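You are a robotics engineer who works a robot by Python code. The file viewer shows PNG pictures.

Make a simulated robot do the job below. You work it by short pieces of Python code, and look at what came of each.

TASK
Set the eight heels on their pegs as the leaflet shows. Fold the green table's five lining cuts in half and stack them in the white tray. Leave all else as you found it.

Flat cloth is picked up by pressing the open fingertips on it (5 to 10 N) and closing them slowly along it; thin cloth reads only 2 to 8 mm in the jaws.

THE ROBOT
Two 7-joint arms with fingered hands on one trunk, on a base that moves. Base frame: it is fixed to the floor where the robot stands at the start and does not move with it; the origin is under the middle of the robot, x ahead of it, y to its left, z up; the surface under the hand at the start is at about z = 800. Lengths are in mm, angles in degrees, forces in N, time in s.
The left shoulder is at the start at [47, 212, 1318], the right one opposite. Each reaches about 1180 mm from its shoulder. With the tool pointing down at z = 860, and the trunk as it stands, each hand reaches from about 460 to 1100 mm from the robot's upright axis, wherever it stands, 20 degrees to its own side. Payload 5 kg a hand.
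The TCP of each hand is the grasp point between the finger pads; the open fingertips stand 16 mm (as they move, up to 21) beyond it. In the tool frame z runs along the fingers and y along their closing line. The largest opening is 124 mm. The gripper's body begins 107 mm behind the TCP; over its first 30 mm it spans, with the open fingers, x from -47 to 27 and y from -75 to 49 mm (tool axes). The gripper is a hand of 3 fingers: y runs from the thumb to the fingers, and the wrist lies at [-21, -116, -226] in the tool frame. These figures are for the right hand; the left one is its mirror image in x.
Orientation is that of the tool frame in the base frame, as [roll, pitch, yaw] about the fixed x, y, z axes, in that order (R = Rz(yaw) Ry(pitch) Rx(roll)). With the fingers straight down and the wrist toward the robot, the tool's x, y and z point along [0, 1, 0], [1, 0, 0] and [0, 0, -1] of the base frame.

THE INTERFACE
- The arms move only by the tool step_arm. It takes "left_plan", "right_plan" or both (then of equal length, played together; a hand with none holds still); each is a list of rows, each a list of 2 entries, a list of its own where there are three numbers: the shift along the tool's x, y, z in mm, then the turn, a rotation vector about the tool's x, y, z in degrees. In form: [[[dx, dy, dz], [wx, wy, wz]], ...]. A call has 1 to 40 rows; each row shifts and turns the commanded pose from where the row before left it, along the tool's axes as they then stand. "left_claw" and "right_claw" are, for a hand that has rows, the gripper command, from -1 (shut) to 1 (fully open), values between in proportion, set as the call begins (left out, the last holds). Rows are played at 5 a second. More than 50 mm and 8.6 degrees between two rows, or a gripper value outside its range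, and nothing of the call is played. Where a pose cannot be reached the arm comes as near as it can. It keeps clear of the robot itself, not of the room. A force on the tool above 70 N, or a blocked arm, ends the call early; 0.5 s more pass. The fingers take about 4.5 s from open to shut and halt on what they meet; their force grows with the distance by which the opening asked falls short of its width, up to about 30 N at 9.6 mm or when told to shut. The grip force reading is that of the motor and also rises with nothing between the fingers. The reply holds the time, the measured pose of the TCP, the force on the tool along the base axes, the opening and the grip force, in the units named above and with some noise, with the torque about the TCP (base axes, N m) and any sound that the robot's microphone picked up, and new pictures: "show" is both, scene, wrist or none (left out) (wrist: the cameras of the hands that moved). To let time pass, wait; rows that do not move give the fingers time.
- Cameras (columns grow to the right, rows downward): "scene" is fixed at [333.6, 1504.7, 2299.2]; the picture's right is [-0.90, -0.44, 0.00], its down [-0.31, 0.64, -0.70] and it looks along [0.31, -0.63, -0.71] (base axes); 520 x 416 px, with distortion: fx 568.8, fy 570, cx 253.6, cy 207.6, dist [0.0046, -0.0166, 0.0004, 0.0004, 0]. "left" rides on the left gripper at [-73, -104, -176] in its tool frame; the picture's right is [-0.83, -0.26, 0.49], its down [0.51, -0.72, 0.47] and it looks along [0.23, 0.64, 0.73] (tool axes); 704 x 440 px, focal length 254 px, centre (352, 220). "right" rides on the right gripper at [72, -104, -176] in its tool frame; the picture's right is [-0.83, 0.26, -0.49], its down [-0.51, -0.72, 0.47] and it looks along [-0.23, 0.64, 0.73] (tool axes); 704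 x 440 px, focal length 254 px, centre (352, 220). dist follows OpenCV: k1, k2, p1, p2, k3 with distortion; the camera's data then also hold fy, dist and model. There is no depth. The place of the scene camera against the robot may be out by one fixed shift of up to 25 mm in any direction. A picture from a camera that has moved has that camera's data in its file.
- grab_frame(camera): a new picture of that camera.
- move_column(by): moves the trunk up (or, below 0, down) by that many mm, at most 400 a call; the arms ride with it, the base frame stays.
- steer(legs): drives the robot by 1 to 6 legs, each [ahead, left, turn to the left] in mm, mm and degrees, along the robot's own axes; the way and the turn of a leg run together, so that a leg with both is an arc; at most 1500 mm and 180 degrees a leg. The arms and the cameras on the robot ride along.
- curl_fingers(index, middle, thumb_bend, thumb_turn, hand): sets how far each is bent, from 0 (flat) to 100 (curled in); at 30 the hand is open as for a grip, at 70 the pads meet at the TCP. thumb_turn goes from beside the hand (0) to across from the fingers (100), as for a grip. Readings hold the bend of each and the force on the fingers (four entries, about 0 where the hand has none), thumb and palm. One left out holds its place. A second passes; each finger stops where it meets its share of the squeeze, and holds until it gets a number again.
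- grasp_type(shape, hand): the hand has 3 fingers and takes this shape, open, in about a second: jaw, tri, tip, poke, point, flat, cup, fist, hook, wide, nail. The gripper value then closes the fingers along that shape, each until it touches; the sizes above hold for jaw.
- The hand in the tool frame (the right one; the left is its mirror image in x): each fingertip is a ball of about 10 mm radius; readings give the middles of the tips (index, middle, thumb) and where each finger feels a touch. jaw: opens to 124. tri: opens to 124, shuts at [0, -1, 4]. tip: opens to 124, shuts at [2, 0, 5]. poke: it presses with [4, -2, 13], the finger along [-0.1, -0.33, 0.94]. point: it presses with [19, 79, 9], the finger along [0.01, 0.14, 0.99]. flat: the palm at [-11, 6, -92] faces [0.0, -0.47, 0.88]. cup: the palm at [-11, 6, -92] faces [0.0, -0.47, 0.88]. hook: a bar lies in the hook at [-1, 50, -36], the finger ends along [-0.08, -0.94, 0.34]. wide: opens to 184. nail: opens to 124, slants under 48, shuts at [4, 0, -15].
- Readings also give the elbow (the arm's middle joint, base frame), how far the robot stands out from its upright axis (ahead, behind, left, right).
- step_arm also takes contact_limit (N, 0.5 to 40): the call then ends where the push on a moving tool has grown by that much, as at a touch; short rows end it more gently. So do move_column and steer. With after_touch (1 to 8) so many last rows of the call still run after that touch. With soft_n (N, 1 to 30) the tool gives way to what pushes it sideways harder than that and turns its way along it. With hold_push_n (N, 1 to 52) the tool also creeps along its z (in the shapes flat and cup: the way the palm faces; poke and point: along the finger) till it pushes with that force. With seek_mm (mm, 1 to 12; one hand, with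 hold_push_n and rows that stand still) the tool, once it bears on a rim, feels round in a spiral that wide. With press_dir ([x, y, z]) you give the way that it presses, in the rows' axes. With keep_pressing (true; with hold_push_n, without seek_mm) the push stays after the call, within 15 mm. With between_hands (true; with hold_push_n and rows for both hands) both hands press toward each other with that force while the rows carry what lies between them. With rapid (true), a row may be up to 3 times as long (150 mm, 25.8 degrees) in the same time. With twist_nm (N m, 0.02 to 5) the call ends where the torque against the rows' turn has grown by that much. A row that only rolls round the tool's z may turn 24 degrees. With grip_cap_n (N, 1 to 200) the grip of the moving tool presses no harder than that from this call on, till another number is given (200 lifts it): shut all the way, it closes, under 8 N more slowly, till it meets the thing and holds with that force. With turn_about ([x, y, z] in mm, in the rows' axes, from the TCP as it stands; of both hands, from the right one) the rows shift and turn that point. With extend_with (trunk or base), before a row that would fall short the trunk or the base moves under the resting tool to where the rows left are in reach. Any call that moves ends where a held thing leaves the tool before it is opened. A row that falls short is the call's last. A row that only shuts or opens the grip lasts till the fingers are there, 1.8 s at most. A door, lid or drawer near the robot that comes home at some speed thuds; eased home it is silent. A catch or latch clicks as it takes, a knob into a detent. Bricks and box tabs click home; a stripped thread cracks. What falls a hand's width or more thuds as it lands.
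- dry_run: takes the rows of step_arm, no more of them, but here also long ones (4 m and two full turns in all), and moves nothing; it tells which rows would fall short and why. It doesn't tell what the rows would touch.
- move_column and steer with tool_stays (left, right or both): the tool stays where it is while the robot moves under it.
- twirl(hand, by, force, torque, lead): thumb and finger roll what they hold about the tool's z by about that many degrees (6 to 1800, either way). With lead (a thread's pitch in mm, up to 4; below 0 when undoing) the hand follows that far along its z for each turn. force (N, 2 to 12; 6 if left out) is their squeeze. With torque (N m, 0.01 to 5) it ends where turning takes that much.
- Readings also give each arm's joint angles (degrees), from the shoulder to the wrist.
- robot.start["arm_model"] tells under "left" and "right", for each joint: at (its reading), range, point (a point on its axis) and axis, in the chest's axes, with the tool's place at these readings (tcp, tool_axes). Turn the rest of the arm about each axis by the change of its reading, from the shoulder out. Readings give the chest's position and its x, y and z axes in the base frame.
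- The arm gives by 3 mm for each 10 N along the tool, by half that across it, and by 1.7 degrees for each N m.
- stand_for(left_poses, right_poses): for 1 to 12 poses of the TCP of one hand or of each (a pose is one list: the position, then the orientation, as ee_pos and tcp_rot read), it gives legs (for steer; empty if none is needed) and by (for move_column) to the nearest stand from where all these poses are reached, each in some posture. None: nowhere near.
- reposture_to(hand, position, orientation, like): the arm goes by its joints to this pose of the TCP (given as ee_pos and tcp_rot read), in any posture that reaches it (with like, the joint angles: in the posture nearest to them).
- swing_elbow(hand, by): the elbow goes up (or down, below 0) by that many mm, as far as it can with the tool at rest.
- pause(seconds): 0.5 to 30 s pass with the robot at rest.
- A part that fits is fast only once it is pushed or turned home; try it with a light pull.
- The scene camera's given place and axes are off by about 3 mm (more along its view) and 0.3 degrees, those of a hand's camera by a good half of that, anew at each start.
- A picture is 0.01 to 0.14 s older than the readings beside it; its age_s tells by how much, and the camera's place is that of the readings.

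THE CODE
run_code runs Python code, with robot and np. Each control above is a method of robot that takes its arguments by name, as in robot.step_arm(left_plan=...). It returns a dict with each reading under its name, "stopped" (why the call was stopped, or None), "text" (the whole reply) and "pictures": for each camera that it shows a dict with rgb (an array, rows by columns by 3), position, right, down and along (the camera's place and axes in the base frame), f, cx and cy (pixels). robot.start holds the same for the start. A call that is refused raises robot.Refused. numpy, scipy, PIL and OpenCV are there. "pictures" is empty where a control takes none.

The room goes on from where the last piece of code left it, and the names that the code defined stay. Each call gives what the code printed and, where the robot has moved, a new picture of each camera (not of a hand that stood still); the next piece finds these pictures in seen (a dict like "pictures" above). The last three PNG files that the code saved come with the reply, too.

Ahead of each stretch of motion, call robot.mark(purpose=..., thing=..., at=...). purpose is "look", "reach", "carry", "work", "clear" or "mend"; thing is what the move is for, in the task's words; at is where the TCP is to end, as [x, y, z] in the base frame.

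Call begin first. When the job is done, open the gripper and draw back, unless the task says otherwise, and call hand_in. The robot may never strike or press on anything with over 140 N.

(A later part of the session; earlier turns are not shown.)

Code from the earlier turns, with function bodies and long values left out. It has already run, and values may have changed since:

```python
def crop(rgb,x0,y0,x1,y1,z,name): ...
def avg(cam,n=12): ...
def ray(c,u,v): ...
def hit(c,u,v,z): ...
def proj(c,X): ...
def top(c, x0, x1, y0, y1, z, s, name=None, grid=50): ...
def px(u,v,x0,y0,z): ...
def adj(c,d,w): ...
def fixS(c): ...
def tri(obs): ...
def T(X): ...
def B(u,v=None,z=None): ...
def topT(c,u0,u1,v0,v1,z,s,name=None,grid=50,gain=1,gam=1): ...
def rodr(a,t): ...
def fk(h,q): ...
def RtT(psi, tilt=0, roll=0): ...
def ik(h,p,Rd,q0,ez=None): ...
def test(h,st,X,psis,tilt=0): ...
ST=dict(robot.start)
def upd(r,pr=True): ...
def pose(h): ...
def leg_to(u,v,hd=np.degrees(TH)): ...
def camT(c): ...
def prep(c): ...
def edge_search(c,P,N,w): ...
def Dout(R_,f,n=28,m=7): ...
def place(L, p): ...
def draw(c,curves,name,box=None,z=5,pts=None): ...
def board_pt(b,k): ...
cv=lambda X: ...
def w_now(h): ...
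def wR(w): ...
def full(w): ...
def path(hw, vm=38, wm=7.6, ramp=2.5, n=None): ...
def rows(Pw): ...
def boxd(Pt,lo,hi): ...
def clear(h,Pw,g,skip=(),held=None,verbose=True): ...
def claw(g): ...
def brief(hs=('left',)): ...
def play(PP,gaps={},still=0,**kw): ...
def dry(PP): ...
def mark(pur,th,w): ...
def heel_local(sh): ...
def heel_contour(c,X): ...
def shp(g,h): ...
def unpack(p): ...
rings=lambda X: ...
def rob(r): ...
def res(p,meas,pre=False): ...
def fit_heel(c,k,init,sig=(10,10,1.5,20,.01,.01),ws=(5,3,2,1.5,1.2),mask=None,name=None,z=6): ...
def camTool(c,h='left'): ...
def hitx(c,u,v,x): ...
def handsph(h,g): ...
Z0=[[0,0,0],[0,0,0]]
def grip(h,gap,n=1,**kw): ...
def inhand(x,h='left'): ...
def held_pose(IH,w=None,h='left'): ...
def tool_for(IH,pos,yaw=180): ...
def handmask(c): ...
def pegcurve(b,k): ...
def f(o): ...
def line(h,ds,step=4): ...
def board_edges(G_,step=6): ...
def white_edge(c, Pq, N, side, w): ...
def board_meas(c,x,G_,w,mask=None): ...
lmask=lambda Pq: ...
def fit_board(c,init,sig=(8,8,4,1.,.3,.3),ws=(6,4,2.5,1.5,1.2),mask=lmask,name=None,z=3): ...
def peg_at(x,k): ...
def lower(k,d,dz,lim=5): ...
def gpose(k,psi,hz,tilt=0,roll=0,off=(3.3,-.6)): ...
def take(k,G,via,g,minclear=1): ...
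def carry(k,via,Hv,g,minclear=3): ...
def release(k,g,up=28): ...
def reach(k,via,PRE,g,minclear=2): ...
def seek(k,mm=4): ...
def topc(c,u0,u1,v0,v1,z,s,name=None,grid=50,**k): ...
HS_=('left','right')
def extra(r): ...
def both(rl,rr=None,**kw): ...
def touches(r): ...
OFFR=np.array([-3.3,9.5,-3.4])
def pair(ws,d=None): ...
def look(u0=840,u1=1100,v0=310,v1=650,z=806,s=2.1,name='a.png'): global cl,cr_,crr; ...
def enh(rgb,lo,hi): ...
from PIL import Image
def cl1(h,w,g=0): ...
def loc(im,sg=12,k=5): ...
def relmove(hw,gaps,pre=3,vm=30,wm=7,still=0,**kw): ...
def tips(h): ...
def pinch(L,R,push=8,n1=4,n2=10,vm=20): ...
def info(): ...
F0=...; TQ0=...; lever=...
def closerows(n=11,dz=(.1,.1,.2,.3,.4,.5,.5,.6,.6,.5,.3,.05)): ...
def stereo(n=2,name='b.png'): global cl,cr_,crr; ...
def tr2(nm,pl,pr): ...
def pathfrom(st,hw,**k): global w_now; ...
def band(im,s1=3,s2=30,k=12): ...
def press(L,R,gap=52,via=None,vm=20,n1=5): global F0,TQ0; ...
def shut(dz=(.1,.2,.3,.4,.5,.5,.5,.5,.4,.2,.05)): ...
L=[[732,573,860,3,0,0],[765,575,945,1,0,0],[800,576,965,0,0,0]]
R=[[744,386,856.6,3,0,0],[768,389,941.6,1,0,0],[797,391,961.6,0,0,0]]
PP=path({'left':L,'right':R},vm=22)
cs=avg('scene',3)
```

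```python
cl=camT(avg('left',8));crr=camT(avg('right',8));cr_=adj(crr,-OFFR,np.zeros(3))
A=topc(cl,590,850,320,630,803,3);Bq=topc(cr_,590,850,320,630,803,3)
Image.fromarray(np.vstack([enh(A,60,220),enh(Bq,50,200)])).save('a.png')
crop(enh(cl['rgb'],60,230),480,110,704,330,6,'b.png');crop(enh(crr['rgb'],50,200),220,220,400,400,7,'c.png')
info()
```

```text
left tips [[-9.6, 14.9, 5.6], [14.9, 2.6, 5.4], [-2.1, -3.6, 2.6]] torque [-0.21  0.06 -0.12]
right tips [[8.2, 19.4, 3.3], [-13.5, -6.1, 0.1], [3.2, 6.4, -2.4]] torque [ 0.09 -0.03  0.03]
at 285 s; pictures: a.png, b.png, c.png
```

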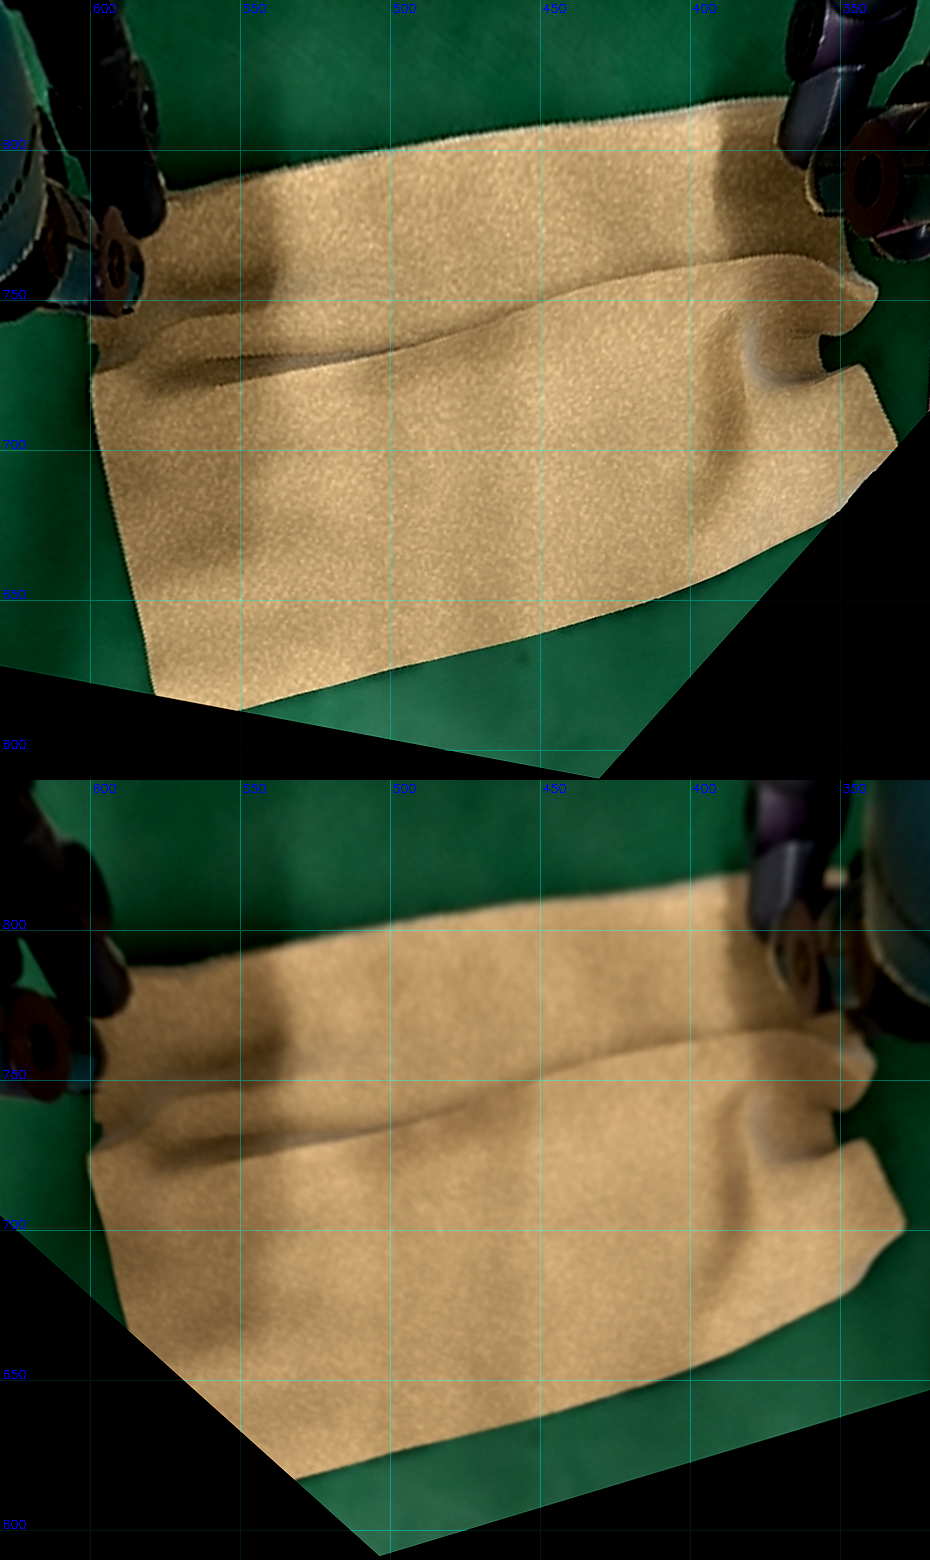

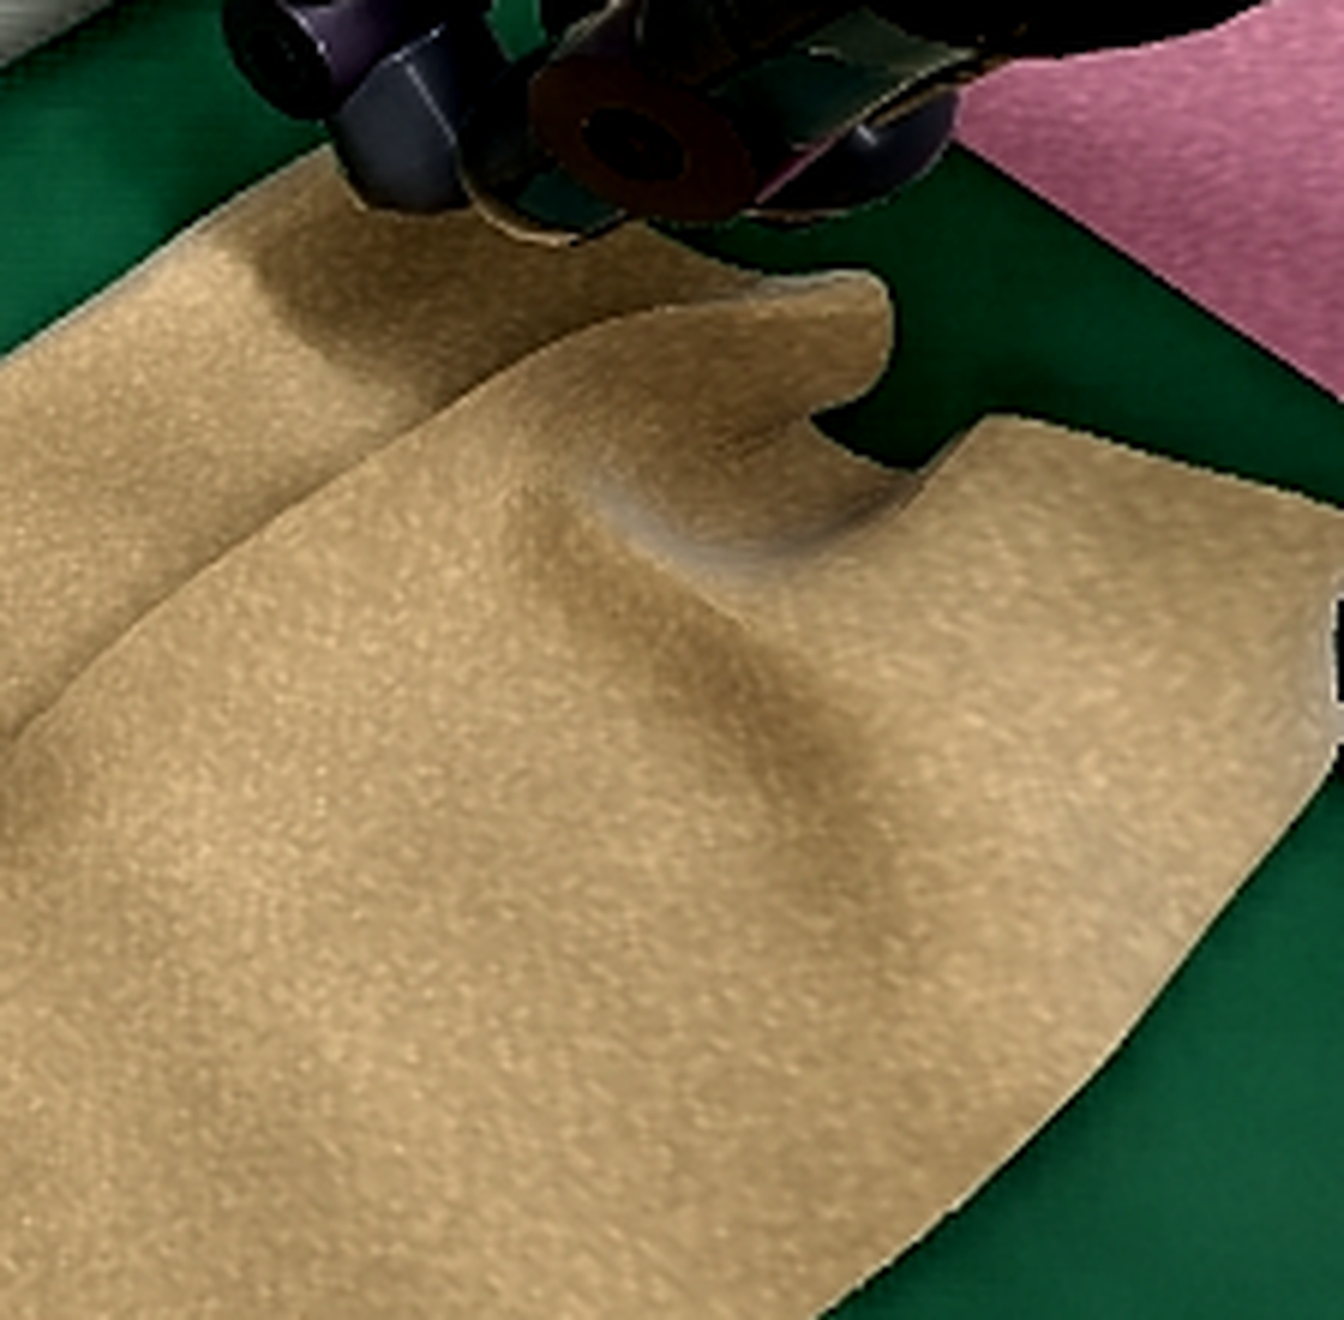

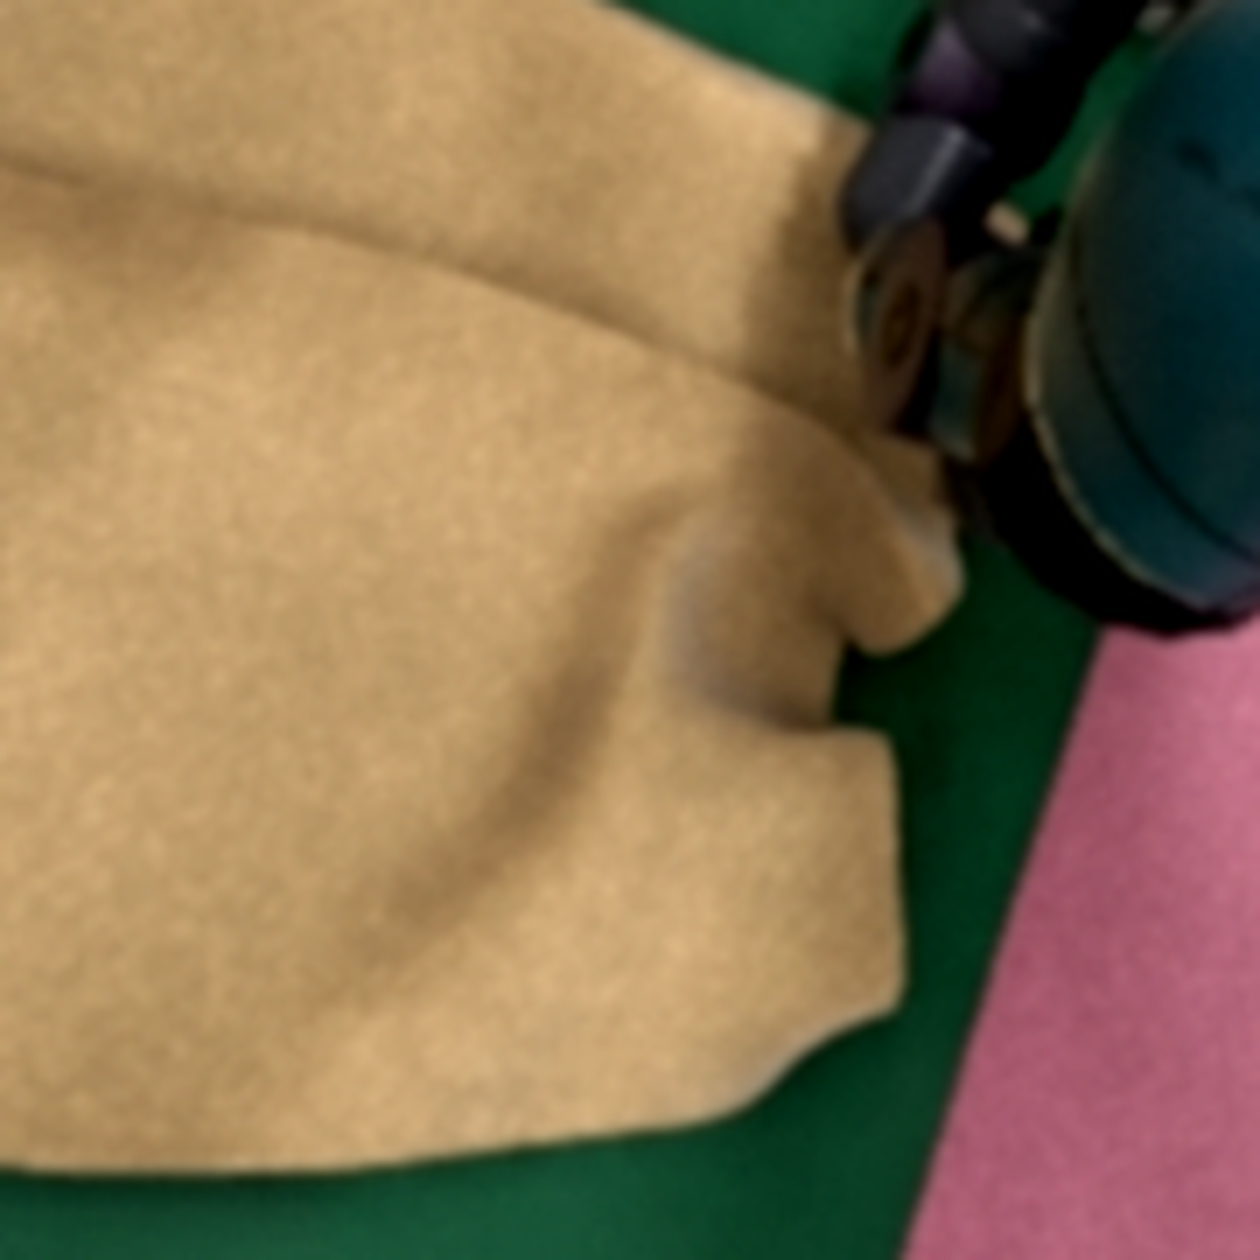

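```python
def tcp_for_thumb(u,v,z,psi,tilt,gap=76):
    w=full([0,0,0,psi,tilt,0]);o=wR(w)@np.array([0,-(gap/2+10.5),3.])
    return [u-o[0],v-o[1],z,psi,tilt,0]
L1=tcp_for_thumb(655,568,835,-8,12);R1=tcp_for_thumb(690-3.3,398+9.5,831.6,8,12)
print(np.round(L1,1),np.round(R1,1))
PP=path({'left':[[712,565,858,-4,7,0],L1],'right':[[738,402,856,6,7,0],R1]},vm=6,wm=1.9)
for h in PP: clear(h,PP[h],76)
L2=np.array(L1)+[-74,3,-6,0,0,0];R2=np.array(R1)+[-108,0,-6,0,0,0]
P2=pathfrom({'left':np.array(L1)+[0,0,-6,0,0,0],'right':np.array(R1)+[0,0,-6,0,0,0]},{'left':[L2],'right':[R2]},vm=12)
r=dry({h:np.vstack([PP[h],P2[h]]) for h in PP})
```

```text
[701.4 561.5 835.   -8.   12.    0. ] [733.1 414.  831.6   8.   12.    0. ]
left 13 rows; ik err 0.0; q [ 29.  31. -39. 125.   0. -73.  42.] hand-table 9@13;
right 13 rows; ik err 0.0; q [ 37.  35. -46. 121.   3. -72.  49.] hand-table 6@13;
every row is in reach
left fingertips at the last pose, as now bent (base frame): [[759.0, 376.0, 827.0], [756.0, 403.0, 825.0], [744.0, 390.0, 826.0]]
right fingertips at the last pose, as now bent (base frame): [[729.0, 251.0, 827.0], [701.0, 232.0, 823.0], [714.0, 248.0, 830.0]]
at 285 s; pictures: scene
```

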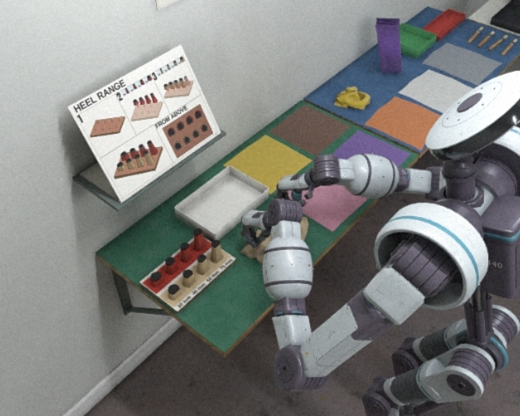

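```python
def hh(PP,g=60):
    m=(1e9,)
    for i in range(len(PP['left'])):
        S={}
        for h,sx in(('left',-1),('right',1)):
            w=PP[h][i];Hs=np.vstack([handsph(h,g),[sx*72.5,-104,-176,16]]);S[h]=np.c_[Hs[:,:3]@wR(w).T+w[:3]-(OFFR if h=='right' else 0),Hs[:,3]]
        D=np.linalg.norm(S['left'][:,None,:3]-S['right'][None,:,:3],axis=2)-S['left'][:,None,3]-S['right'][None,:,3]
        m=min(m,(round(D.min(),1),i,np.unravel_index(D.argmin(),D.shape),len(Hs)))
    return m
print(hh(PP,76),hh(P2,76),hh({'left':np.array([[782,561.5,815.7,-9,0,0]]),'right':np.array([[754,389.6,865,0,0,0]])}),hh({'left':np.array([[768,572.2,813,0,0,0]]),'right':np.array([[770,389,811,0,0,0]])}))
```

```text
(np.float64(19.7), 2, (np.int64(36), np.int64(36)), 40) (np.float64(21.8), 9, (np.int64(36), np.int64(36)), 40) (np.float64(43.8), 0, (np.int64(36), np.int64(36)), 40) (np.float64(15.0), 0, (np.int64(36), np.int64(36)), 40)
at 285 s; pictures: none, as the robot has not moved
```

```python
mark('mend','tan lining cut',L2)
r=play(PP,gaps={'left':76,'right':76})
TQ0={h:T(np.array(ST[h+'_torque'],float)) for h in HS_};F0={h:T(np.array(ST[h+'_contact_force'],float)) for h in HS_}
both([Z0]*4,hold_push_n=4);print('lever',lever('left'),lever('right'))
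wl,wr=w_now('left'),w_now('right')
if lever('left')[0]>2 and lever('right')[0]>2:
    P2=path({'left':[wl+[-74,3,0,0,0,0]],'right':[wr+[-108,0,0,0,0,0]]},vm=12)
    r=play(P2,hold_push_n=4)
look(520,860,310,650,802,2.1)
```

```text
t 288.3 left [701.1 561.3 835.2  -8.1  11.8  -0.1] F [ 1.2  0.6 -1.6] gap 73.1 grip 0.0 ff [0.0, 0.0, 0.1, 0.0, 0.1, 0.1] q [ 29.  31. -38. 125.   0. -73.  42.] el [262. 922. 908.]
t 288.3 right [733.1 414.1 831.4   8.2  11.9  -0.2] F [-0.3 -0.3  0. ] gap 74.8 grip 0.1 ff [0.1, 0.0, 0.0, 0.0, 0.1, 0.0] q [ 37.  34. -46. 121.   3. -72.  49.] el [316.  24. 940.]
["left joints allow a turn about the tool's z of: [270.0, -50.0]", "right joints allow a turn about the tool's z of: [70.0, -270.0]"]
t 289.5 left [702.4 561.2 827.   -8.1  11.7  -0.2] F [ 1.3  1.  -1.4] gap 73.1 grip 0.1 ff [0.1, 0.0, 0.0, 0.0, 0.0, 0.0] q [ 29.  30. -38. 124.   0. -72.  42.] el [260. 921. 907.]
t 289.5 right [734.1 414.9 825.8   8.2  11.9  -0.2] F [-0.3 -0.4  0. ] gap 74.8 grip 0.2 ff [0.1, 0.1, 0.1, 0.0, 0.0, 0.1] q [ 37.  34. -46. 120.   2. -71.  49.] el [314.  26. 938.]
code110:10: RuntimeWarning: divide by zero encountered in scalar divide
  return np.round([F[2],-tq[1]/F[2]*1000,tq[0]/F[2]*1000],1)
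lever [   0.2  -95.5 -231. ] [  0. -inf  inf]
at 290 s; pictures: scene, right, left, a.png
```

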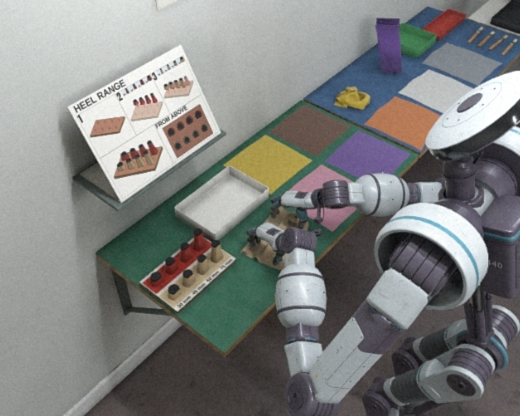

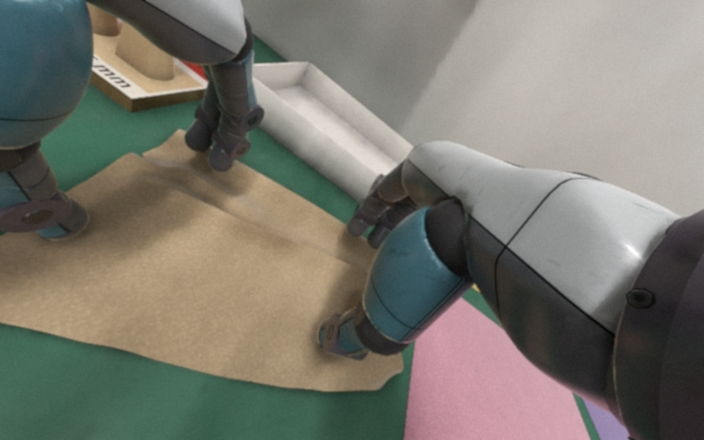

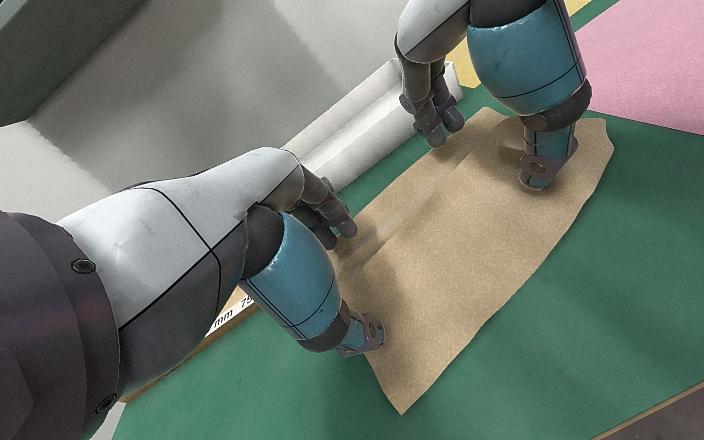

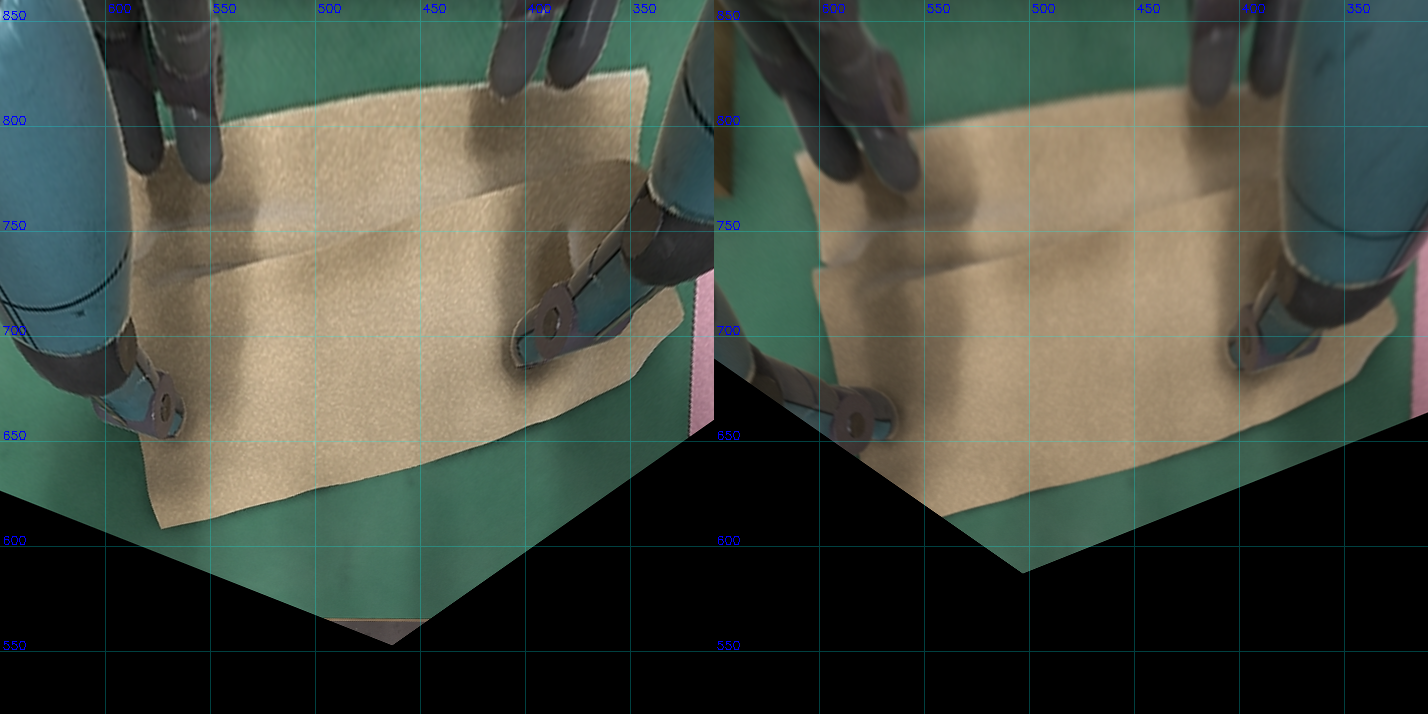

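```python
both([Z0]*5,hold_push_n=4.5);print('lever',lever('left'),lever('right'))
wl,wr=w_now('left'),w_now('right')
if lever('left')[0]>2 and lever('right')[0]>2:
    P2=path({'left':[wl+[-76,3,0,0,0,0]],'right':[wr+[-108,0,0,0,0,0]]},vm=12)
    r=play(P2,hold_push_n=4.5)
look(520,860,310,650,802,2.1)
```

```text
t 290.7 left [702.3 560.8 825.7  -8.2  11.5  -0.1] F [0.7 2.  5.1] gap 74.5 grip 0.0 ff [0.0, 0.1, 0.0, 0.1, 0.4, 0.0] q [ 29.  30. -38. 124.   0. -72.  42.] el [260. 920. 906.]
t 290.7 right [734.2 414.4 822.1   8.2  11.6  -0.1] F [-0.7 -1.1  5.4] gap 75.1 grip 0.1 ff [0.0, 0.0, 0.0, 0.0, 5.6, 0.0] q [ 37.  34. -46. 120.   2. -71.  49.] el [314.  27. 938.]
lever [  6.7 -47.1   3.3] [  5.4 -47.6  -8.4]
t 293.7 left [630.4 563.9 826.1  -8.1  11.6  -0.2] F [7.9 0.7 9.5] gap 81.8 grip 0.1 ff [0.0, 0.0, 0.1, 0.0, 2.6, 0.1] q [ 21.  32. -38. 132.  -5. -73.  43.] el [203. 936. 905.]
t 293.7 right [629.4 415.3 822.5   8.2  11.4   0. ] F [ 5.5 -0.5 11.1] gap 82.4 grip 0.1 ff [0.0, 0.0, 0.0, 0.1, 10.3, 0.0] q [ 27.  37. -46. 132.  -5. -75.  52.] el [242.   7. 929.]
["left joints allow a turn about the tool's z of: [300.0, -50.0]", "right joints allow a turn about the tool's z of: [50.0, -300.0]"]
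at 294 s; pictures: scene, right, left, a.png
```

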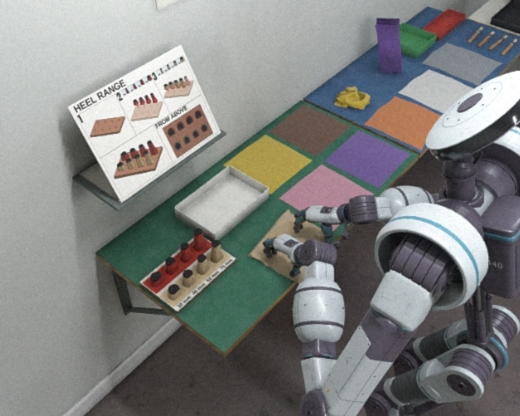

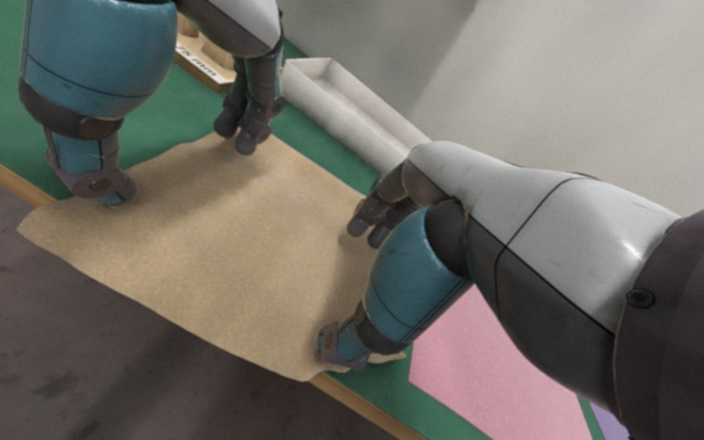

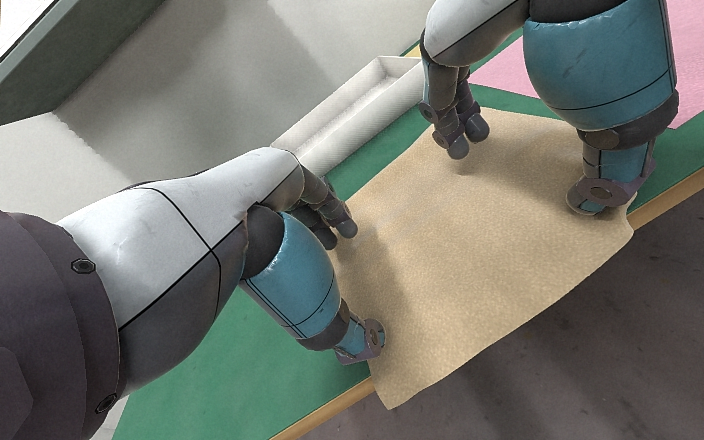

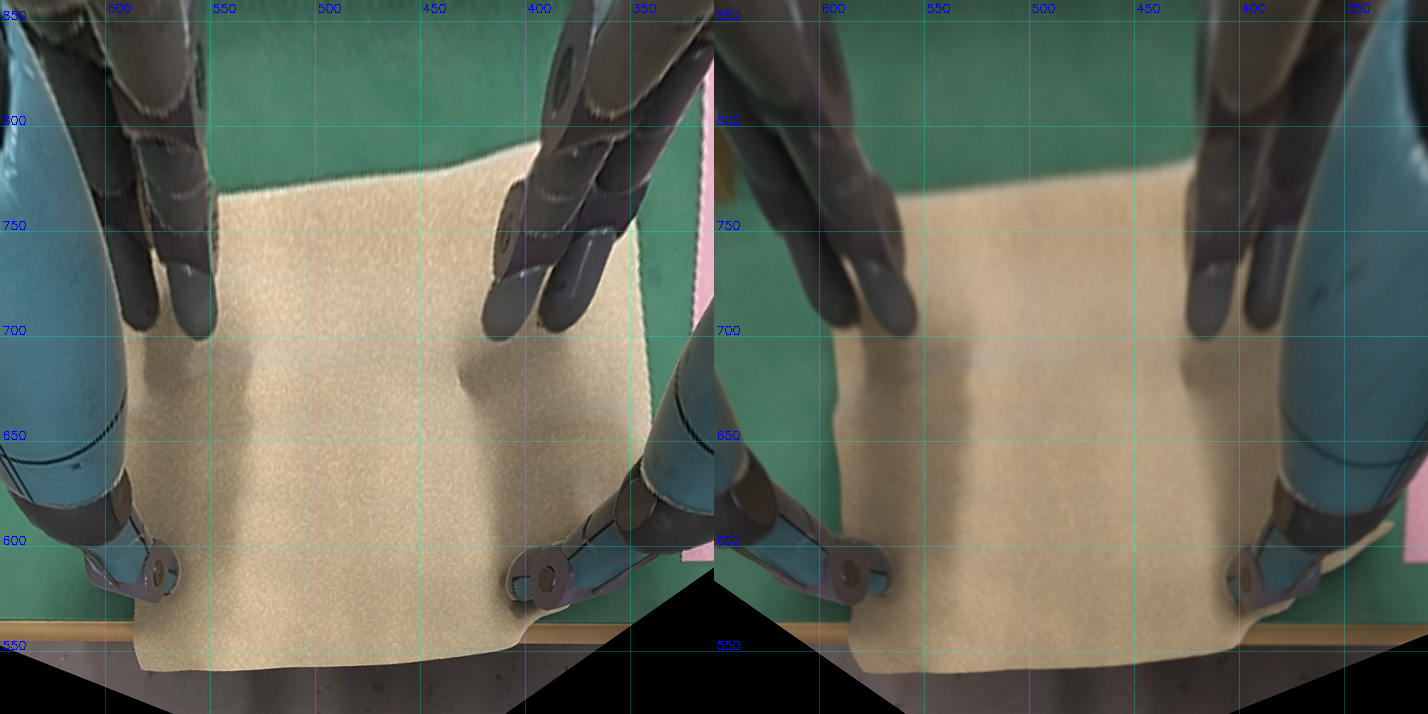

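```python
L=[[636,566,848,-6,8,0],[661,567,845,1,0,0]]
R=[[636,408,845,6,8,0],[671,381,841.6,2,0,0]]
PP=path({'left':L,'right':R},vm=18,wm=5)
for h in PP: clear(h,PP[h],76)
print(hh(PP,76))
mark('reach','tan lining cut',L[-1])
r=play(PP,still=0)
cl=camT(avg('left',6));crr=camT(avg('right',6));cr_=adj(crr,-OFFR,np.zeros(3))
A=topc(cl,520,830,310,630,803,2.8);Bq=topc(cr_,520,830,310,630,803,2.8)
Image.fromarray(np.vstack([enh(A,40,230),enh(Bq,40,210)])).save('a.png')
```

```text
left 7 rows; ik err 0.0; q [ 30.  25. -36. 128.   3. -92.  43.] hand-table 1@0;
right 7 rows; ik err 0.0; q [ 35.  35. -41. 127.  11. -87.  49.] hand-table -3@0;
(np.float64(16.3), 4, (np.int64(36), np.int64(36)), 40)
t 296.0 left [659.2 566.9 840.6   1.1   0.2   0.2] F [ 1.4  1.1 -1.6] gap 75.7 grip 0.1 ff [0.0, 0.0, 0.1, 0.1, 0.0, 0.0] q [ 29.  25. -36. 128.   2. -92.  43.] el [264. 882. 889.]
t 296.0 right [669.2 380.5 838.3   1.6   0.6   0.1] F [ 0.1 -0.2  0. ] gap 76.0 grip 0.0 ff [0.0, 0.0, 0.1, 0.1, 0.0, 0.1] q [ 34.  35. -41. 127.  10. -86.  50.] el [294.  19. 936.]
["left joints allow a turn about the tool's z of: [260.0, -40.0]", "right joints allow a turn about the tool's z of: [50.0, -250.0]"]
at 296 s; pictures: scene, right, left, a.png
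```

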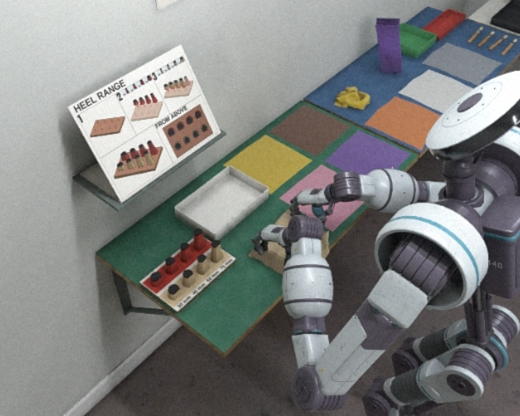

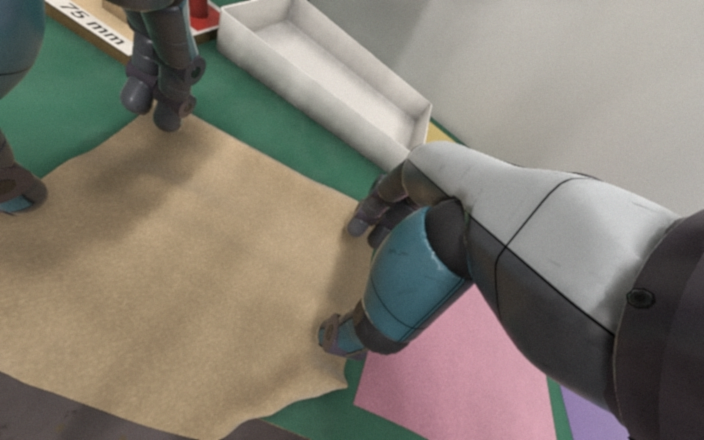

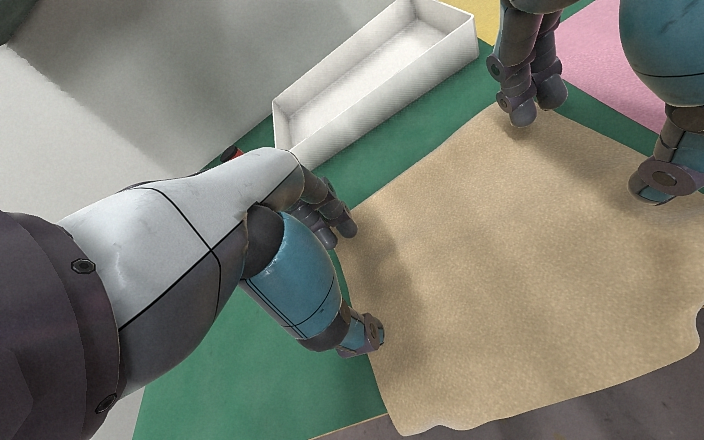

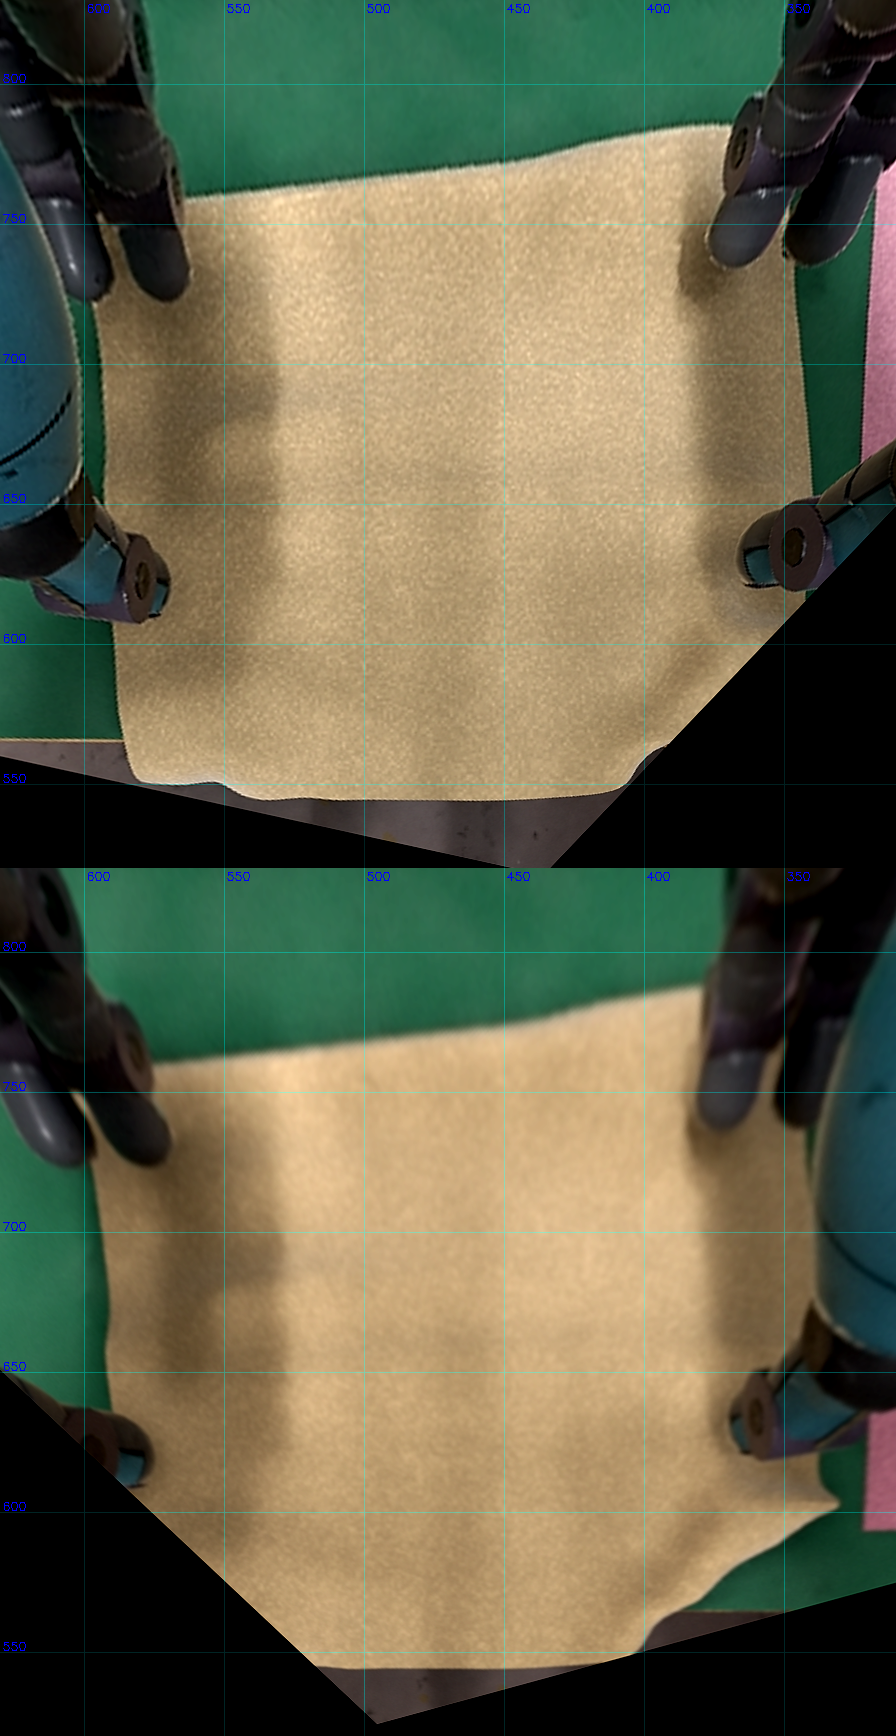

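```python
mark('reach','tan lining cut',[661,565,816])
press([661,565,822,3,-.4,0],[669.7,379.5,818.6,3,-.4,0],gap=76,n1=4)
info()
```

```text
left 4 rows; ik err 0.0; q [ 28.  24. -36. 125.   0. -91.  45.] hand-table 6@4;
right 4 rows; ik err 0.0; q [ 33.  35. -41. 125.  10. -84.  49.] hand-table 2@4;
t 297.1 left [660.4 565.2 821.9   2.9  -0.2  -0.2] F [ 1.7  1.3 -1.7] gap 75.7 grip 0.1 ff [0.0, 0.1, 0.0, 0.0, 0.0, 0.0] q [ 28.  25. -36. 126.   1. -90.  45.] el [258. 879. 886.]
t 297.1 right [669.6 379.3 817.7   3.2  -0.5  -0.2] F [-0.4 -0.3 -0.3] gap 76.0 grip 0.1 ff [0.0, 0.0, 0.1, 0.0, 0.0, 0.0] q [ 33.  35. -41. 125.  10. -84.  48.] el [290.  16. 935.]
["left joints allow a turn about the tool's z of: [260.0, -40.0]", "right joints allow a turn about the tool's z of: [50.0, -250.0]"]
t 298.5 left [660.6 564.7 815.9   2.9  -0.   -0.2] F [ 2.5  1.2 12.5] gap 75.7 grip 0.1 ff [0.0, 0.0, 0.0, 0.0, 0.3, 0.0] q [ 28.  25. -36. 125.   0. -89.  45.] el [256. 878. 886.]
t 298.5 right [669.5 379.3 812.    3.1  -0.4  -0. ] F [ 1.2 -0.6 11.4] gap 76.0 grip 0.1 ff [0.0, 0.1, 0.0, 0.0, 0.1, 0.1] q [ 33.  35. -41. 124.  10. -83.  48.] el [287.  17. 934.]
lever [14.2  3.   8. ] [ 11.7 -17.    4.5]
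left tips [[-7.7, 47.7, 5.0], [15.3, 48.0, 4.7], [0.6, -48.9, 4.4]] torque [-0.11  0.1  -0.1 ]
right tips [[7.8, 48.7, 5.2], [-15.3, 47.9, 5.0], [0.1, -49.2, 4.0]] torque [0.11 0.11 0.03]
at 298 s; pictures: scene, right, left
```

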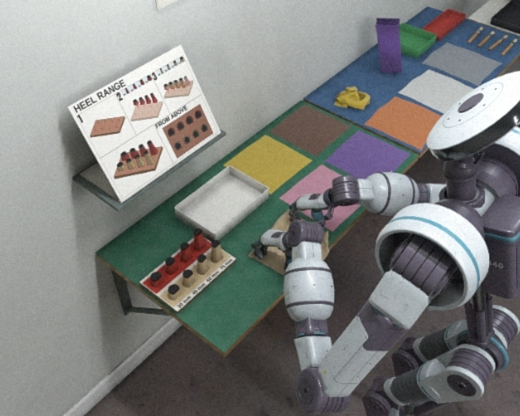

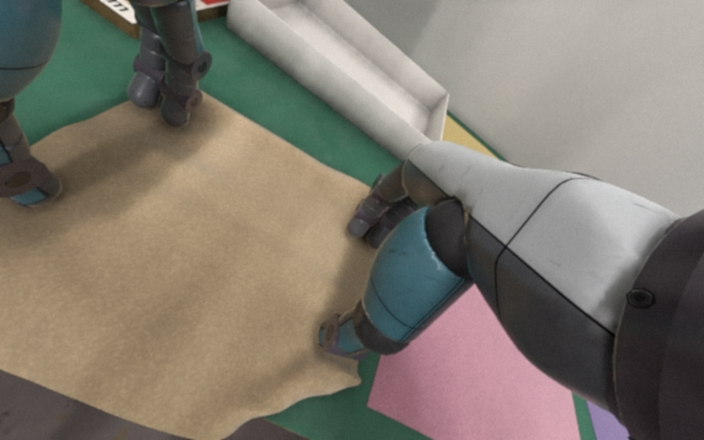

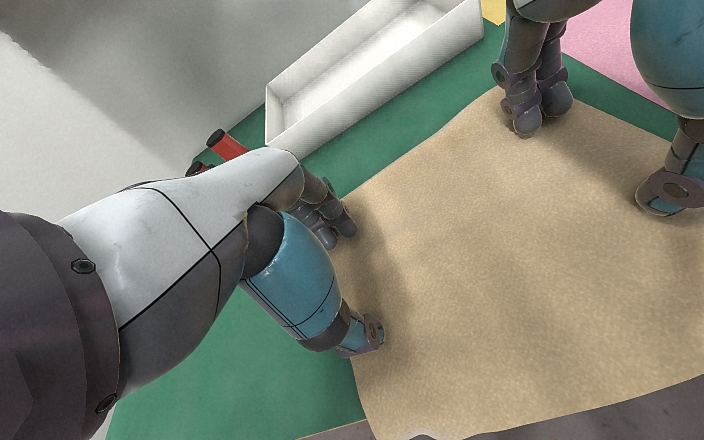

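```python
mark('work','tan lining cut',[661,565,816])
both([Z0],left_claw=claw(34),right_claw=claw(34),hold_push_n=8,grip_cap_n=22);info();print('lever',lever('left'),lever('right'))
look(520,830,310,630,803,2.2)
```

```text
t 301.0 left [662.4 564.9 815.1   2.8   0.4  -0.2] F [ 6.9  0.5 12.5] gap 20.9 grip 1.4 ff [0.1, 0.1, 0.0, 0.0, 0.7, 0.0] q [ 27.  25. -36. 125.  -0. -89.  45.] el [255. 879. 886.]
t 301.0 right [672.  379.5 810.9   3.1   0.1  -0.1] F [ 5.7  0.  12.7] gap 14.8 grip 0.8 ff [1.7, 1.0, 0.0, 0.0, 4.4, 0.1] q [ 33.  35. -41. 124.   9. -83.  48.] el [287.  18. 934.]
left tips [[-8.2, 11.6, 3.9], [16.2, 22.1, 3.8], [-1.3, -15.3, 1.9]] torque [-0.14 -0.09 -0.17]
right tips [[8.6, 9.6, 3.9], [-14.6, 9.9, 4.0], [1.3, -18.0, 1.6]] torque [ 0.1  -0.1   0.07]
lever [14.2 16.   5.6] [13.   0.7  3.4]
at 301 s; pictures: scene, right, left, a.png
```

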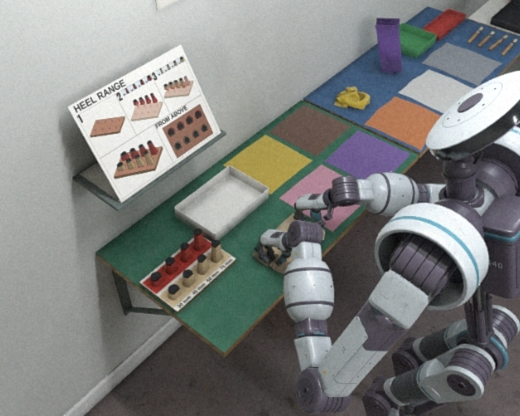

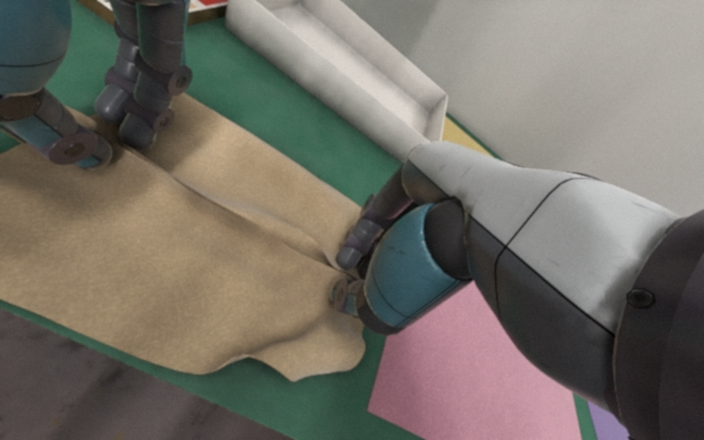

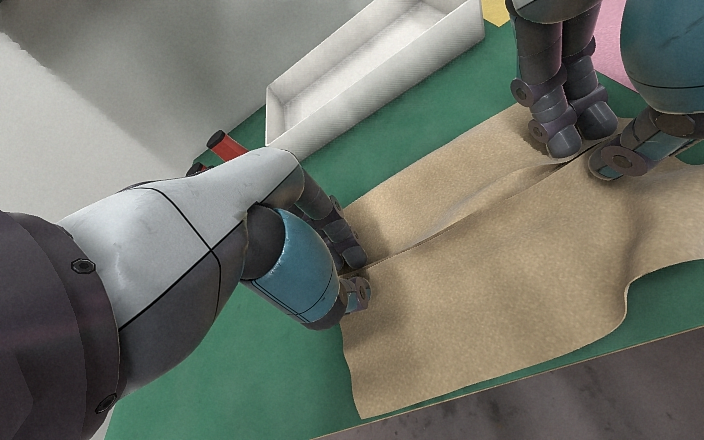

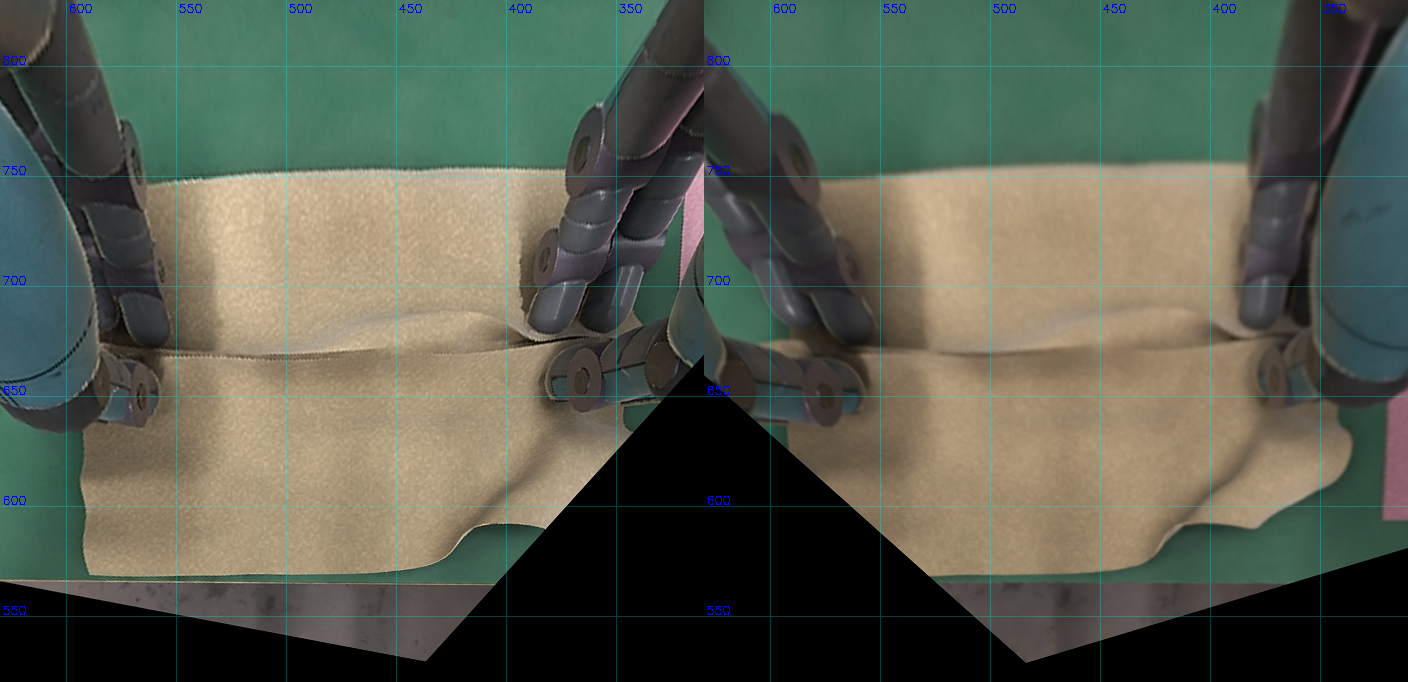

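```python
crop(enh(cl['rgb'],20,220),500,90,680,220,7,'a.png');crop(enh(cl['rgb'],20,200),310,215,450,330,8,'b.png');crop(enh(crr['rgb'],20,200),40,90,200,200,7,'c.png')
```

```text
at 301 s; pictures: a.png, b.png, c.png
```

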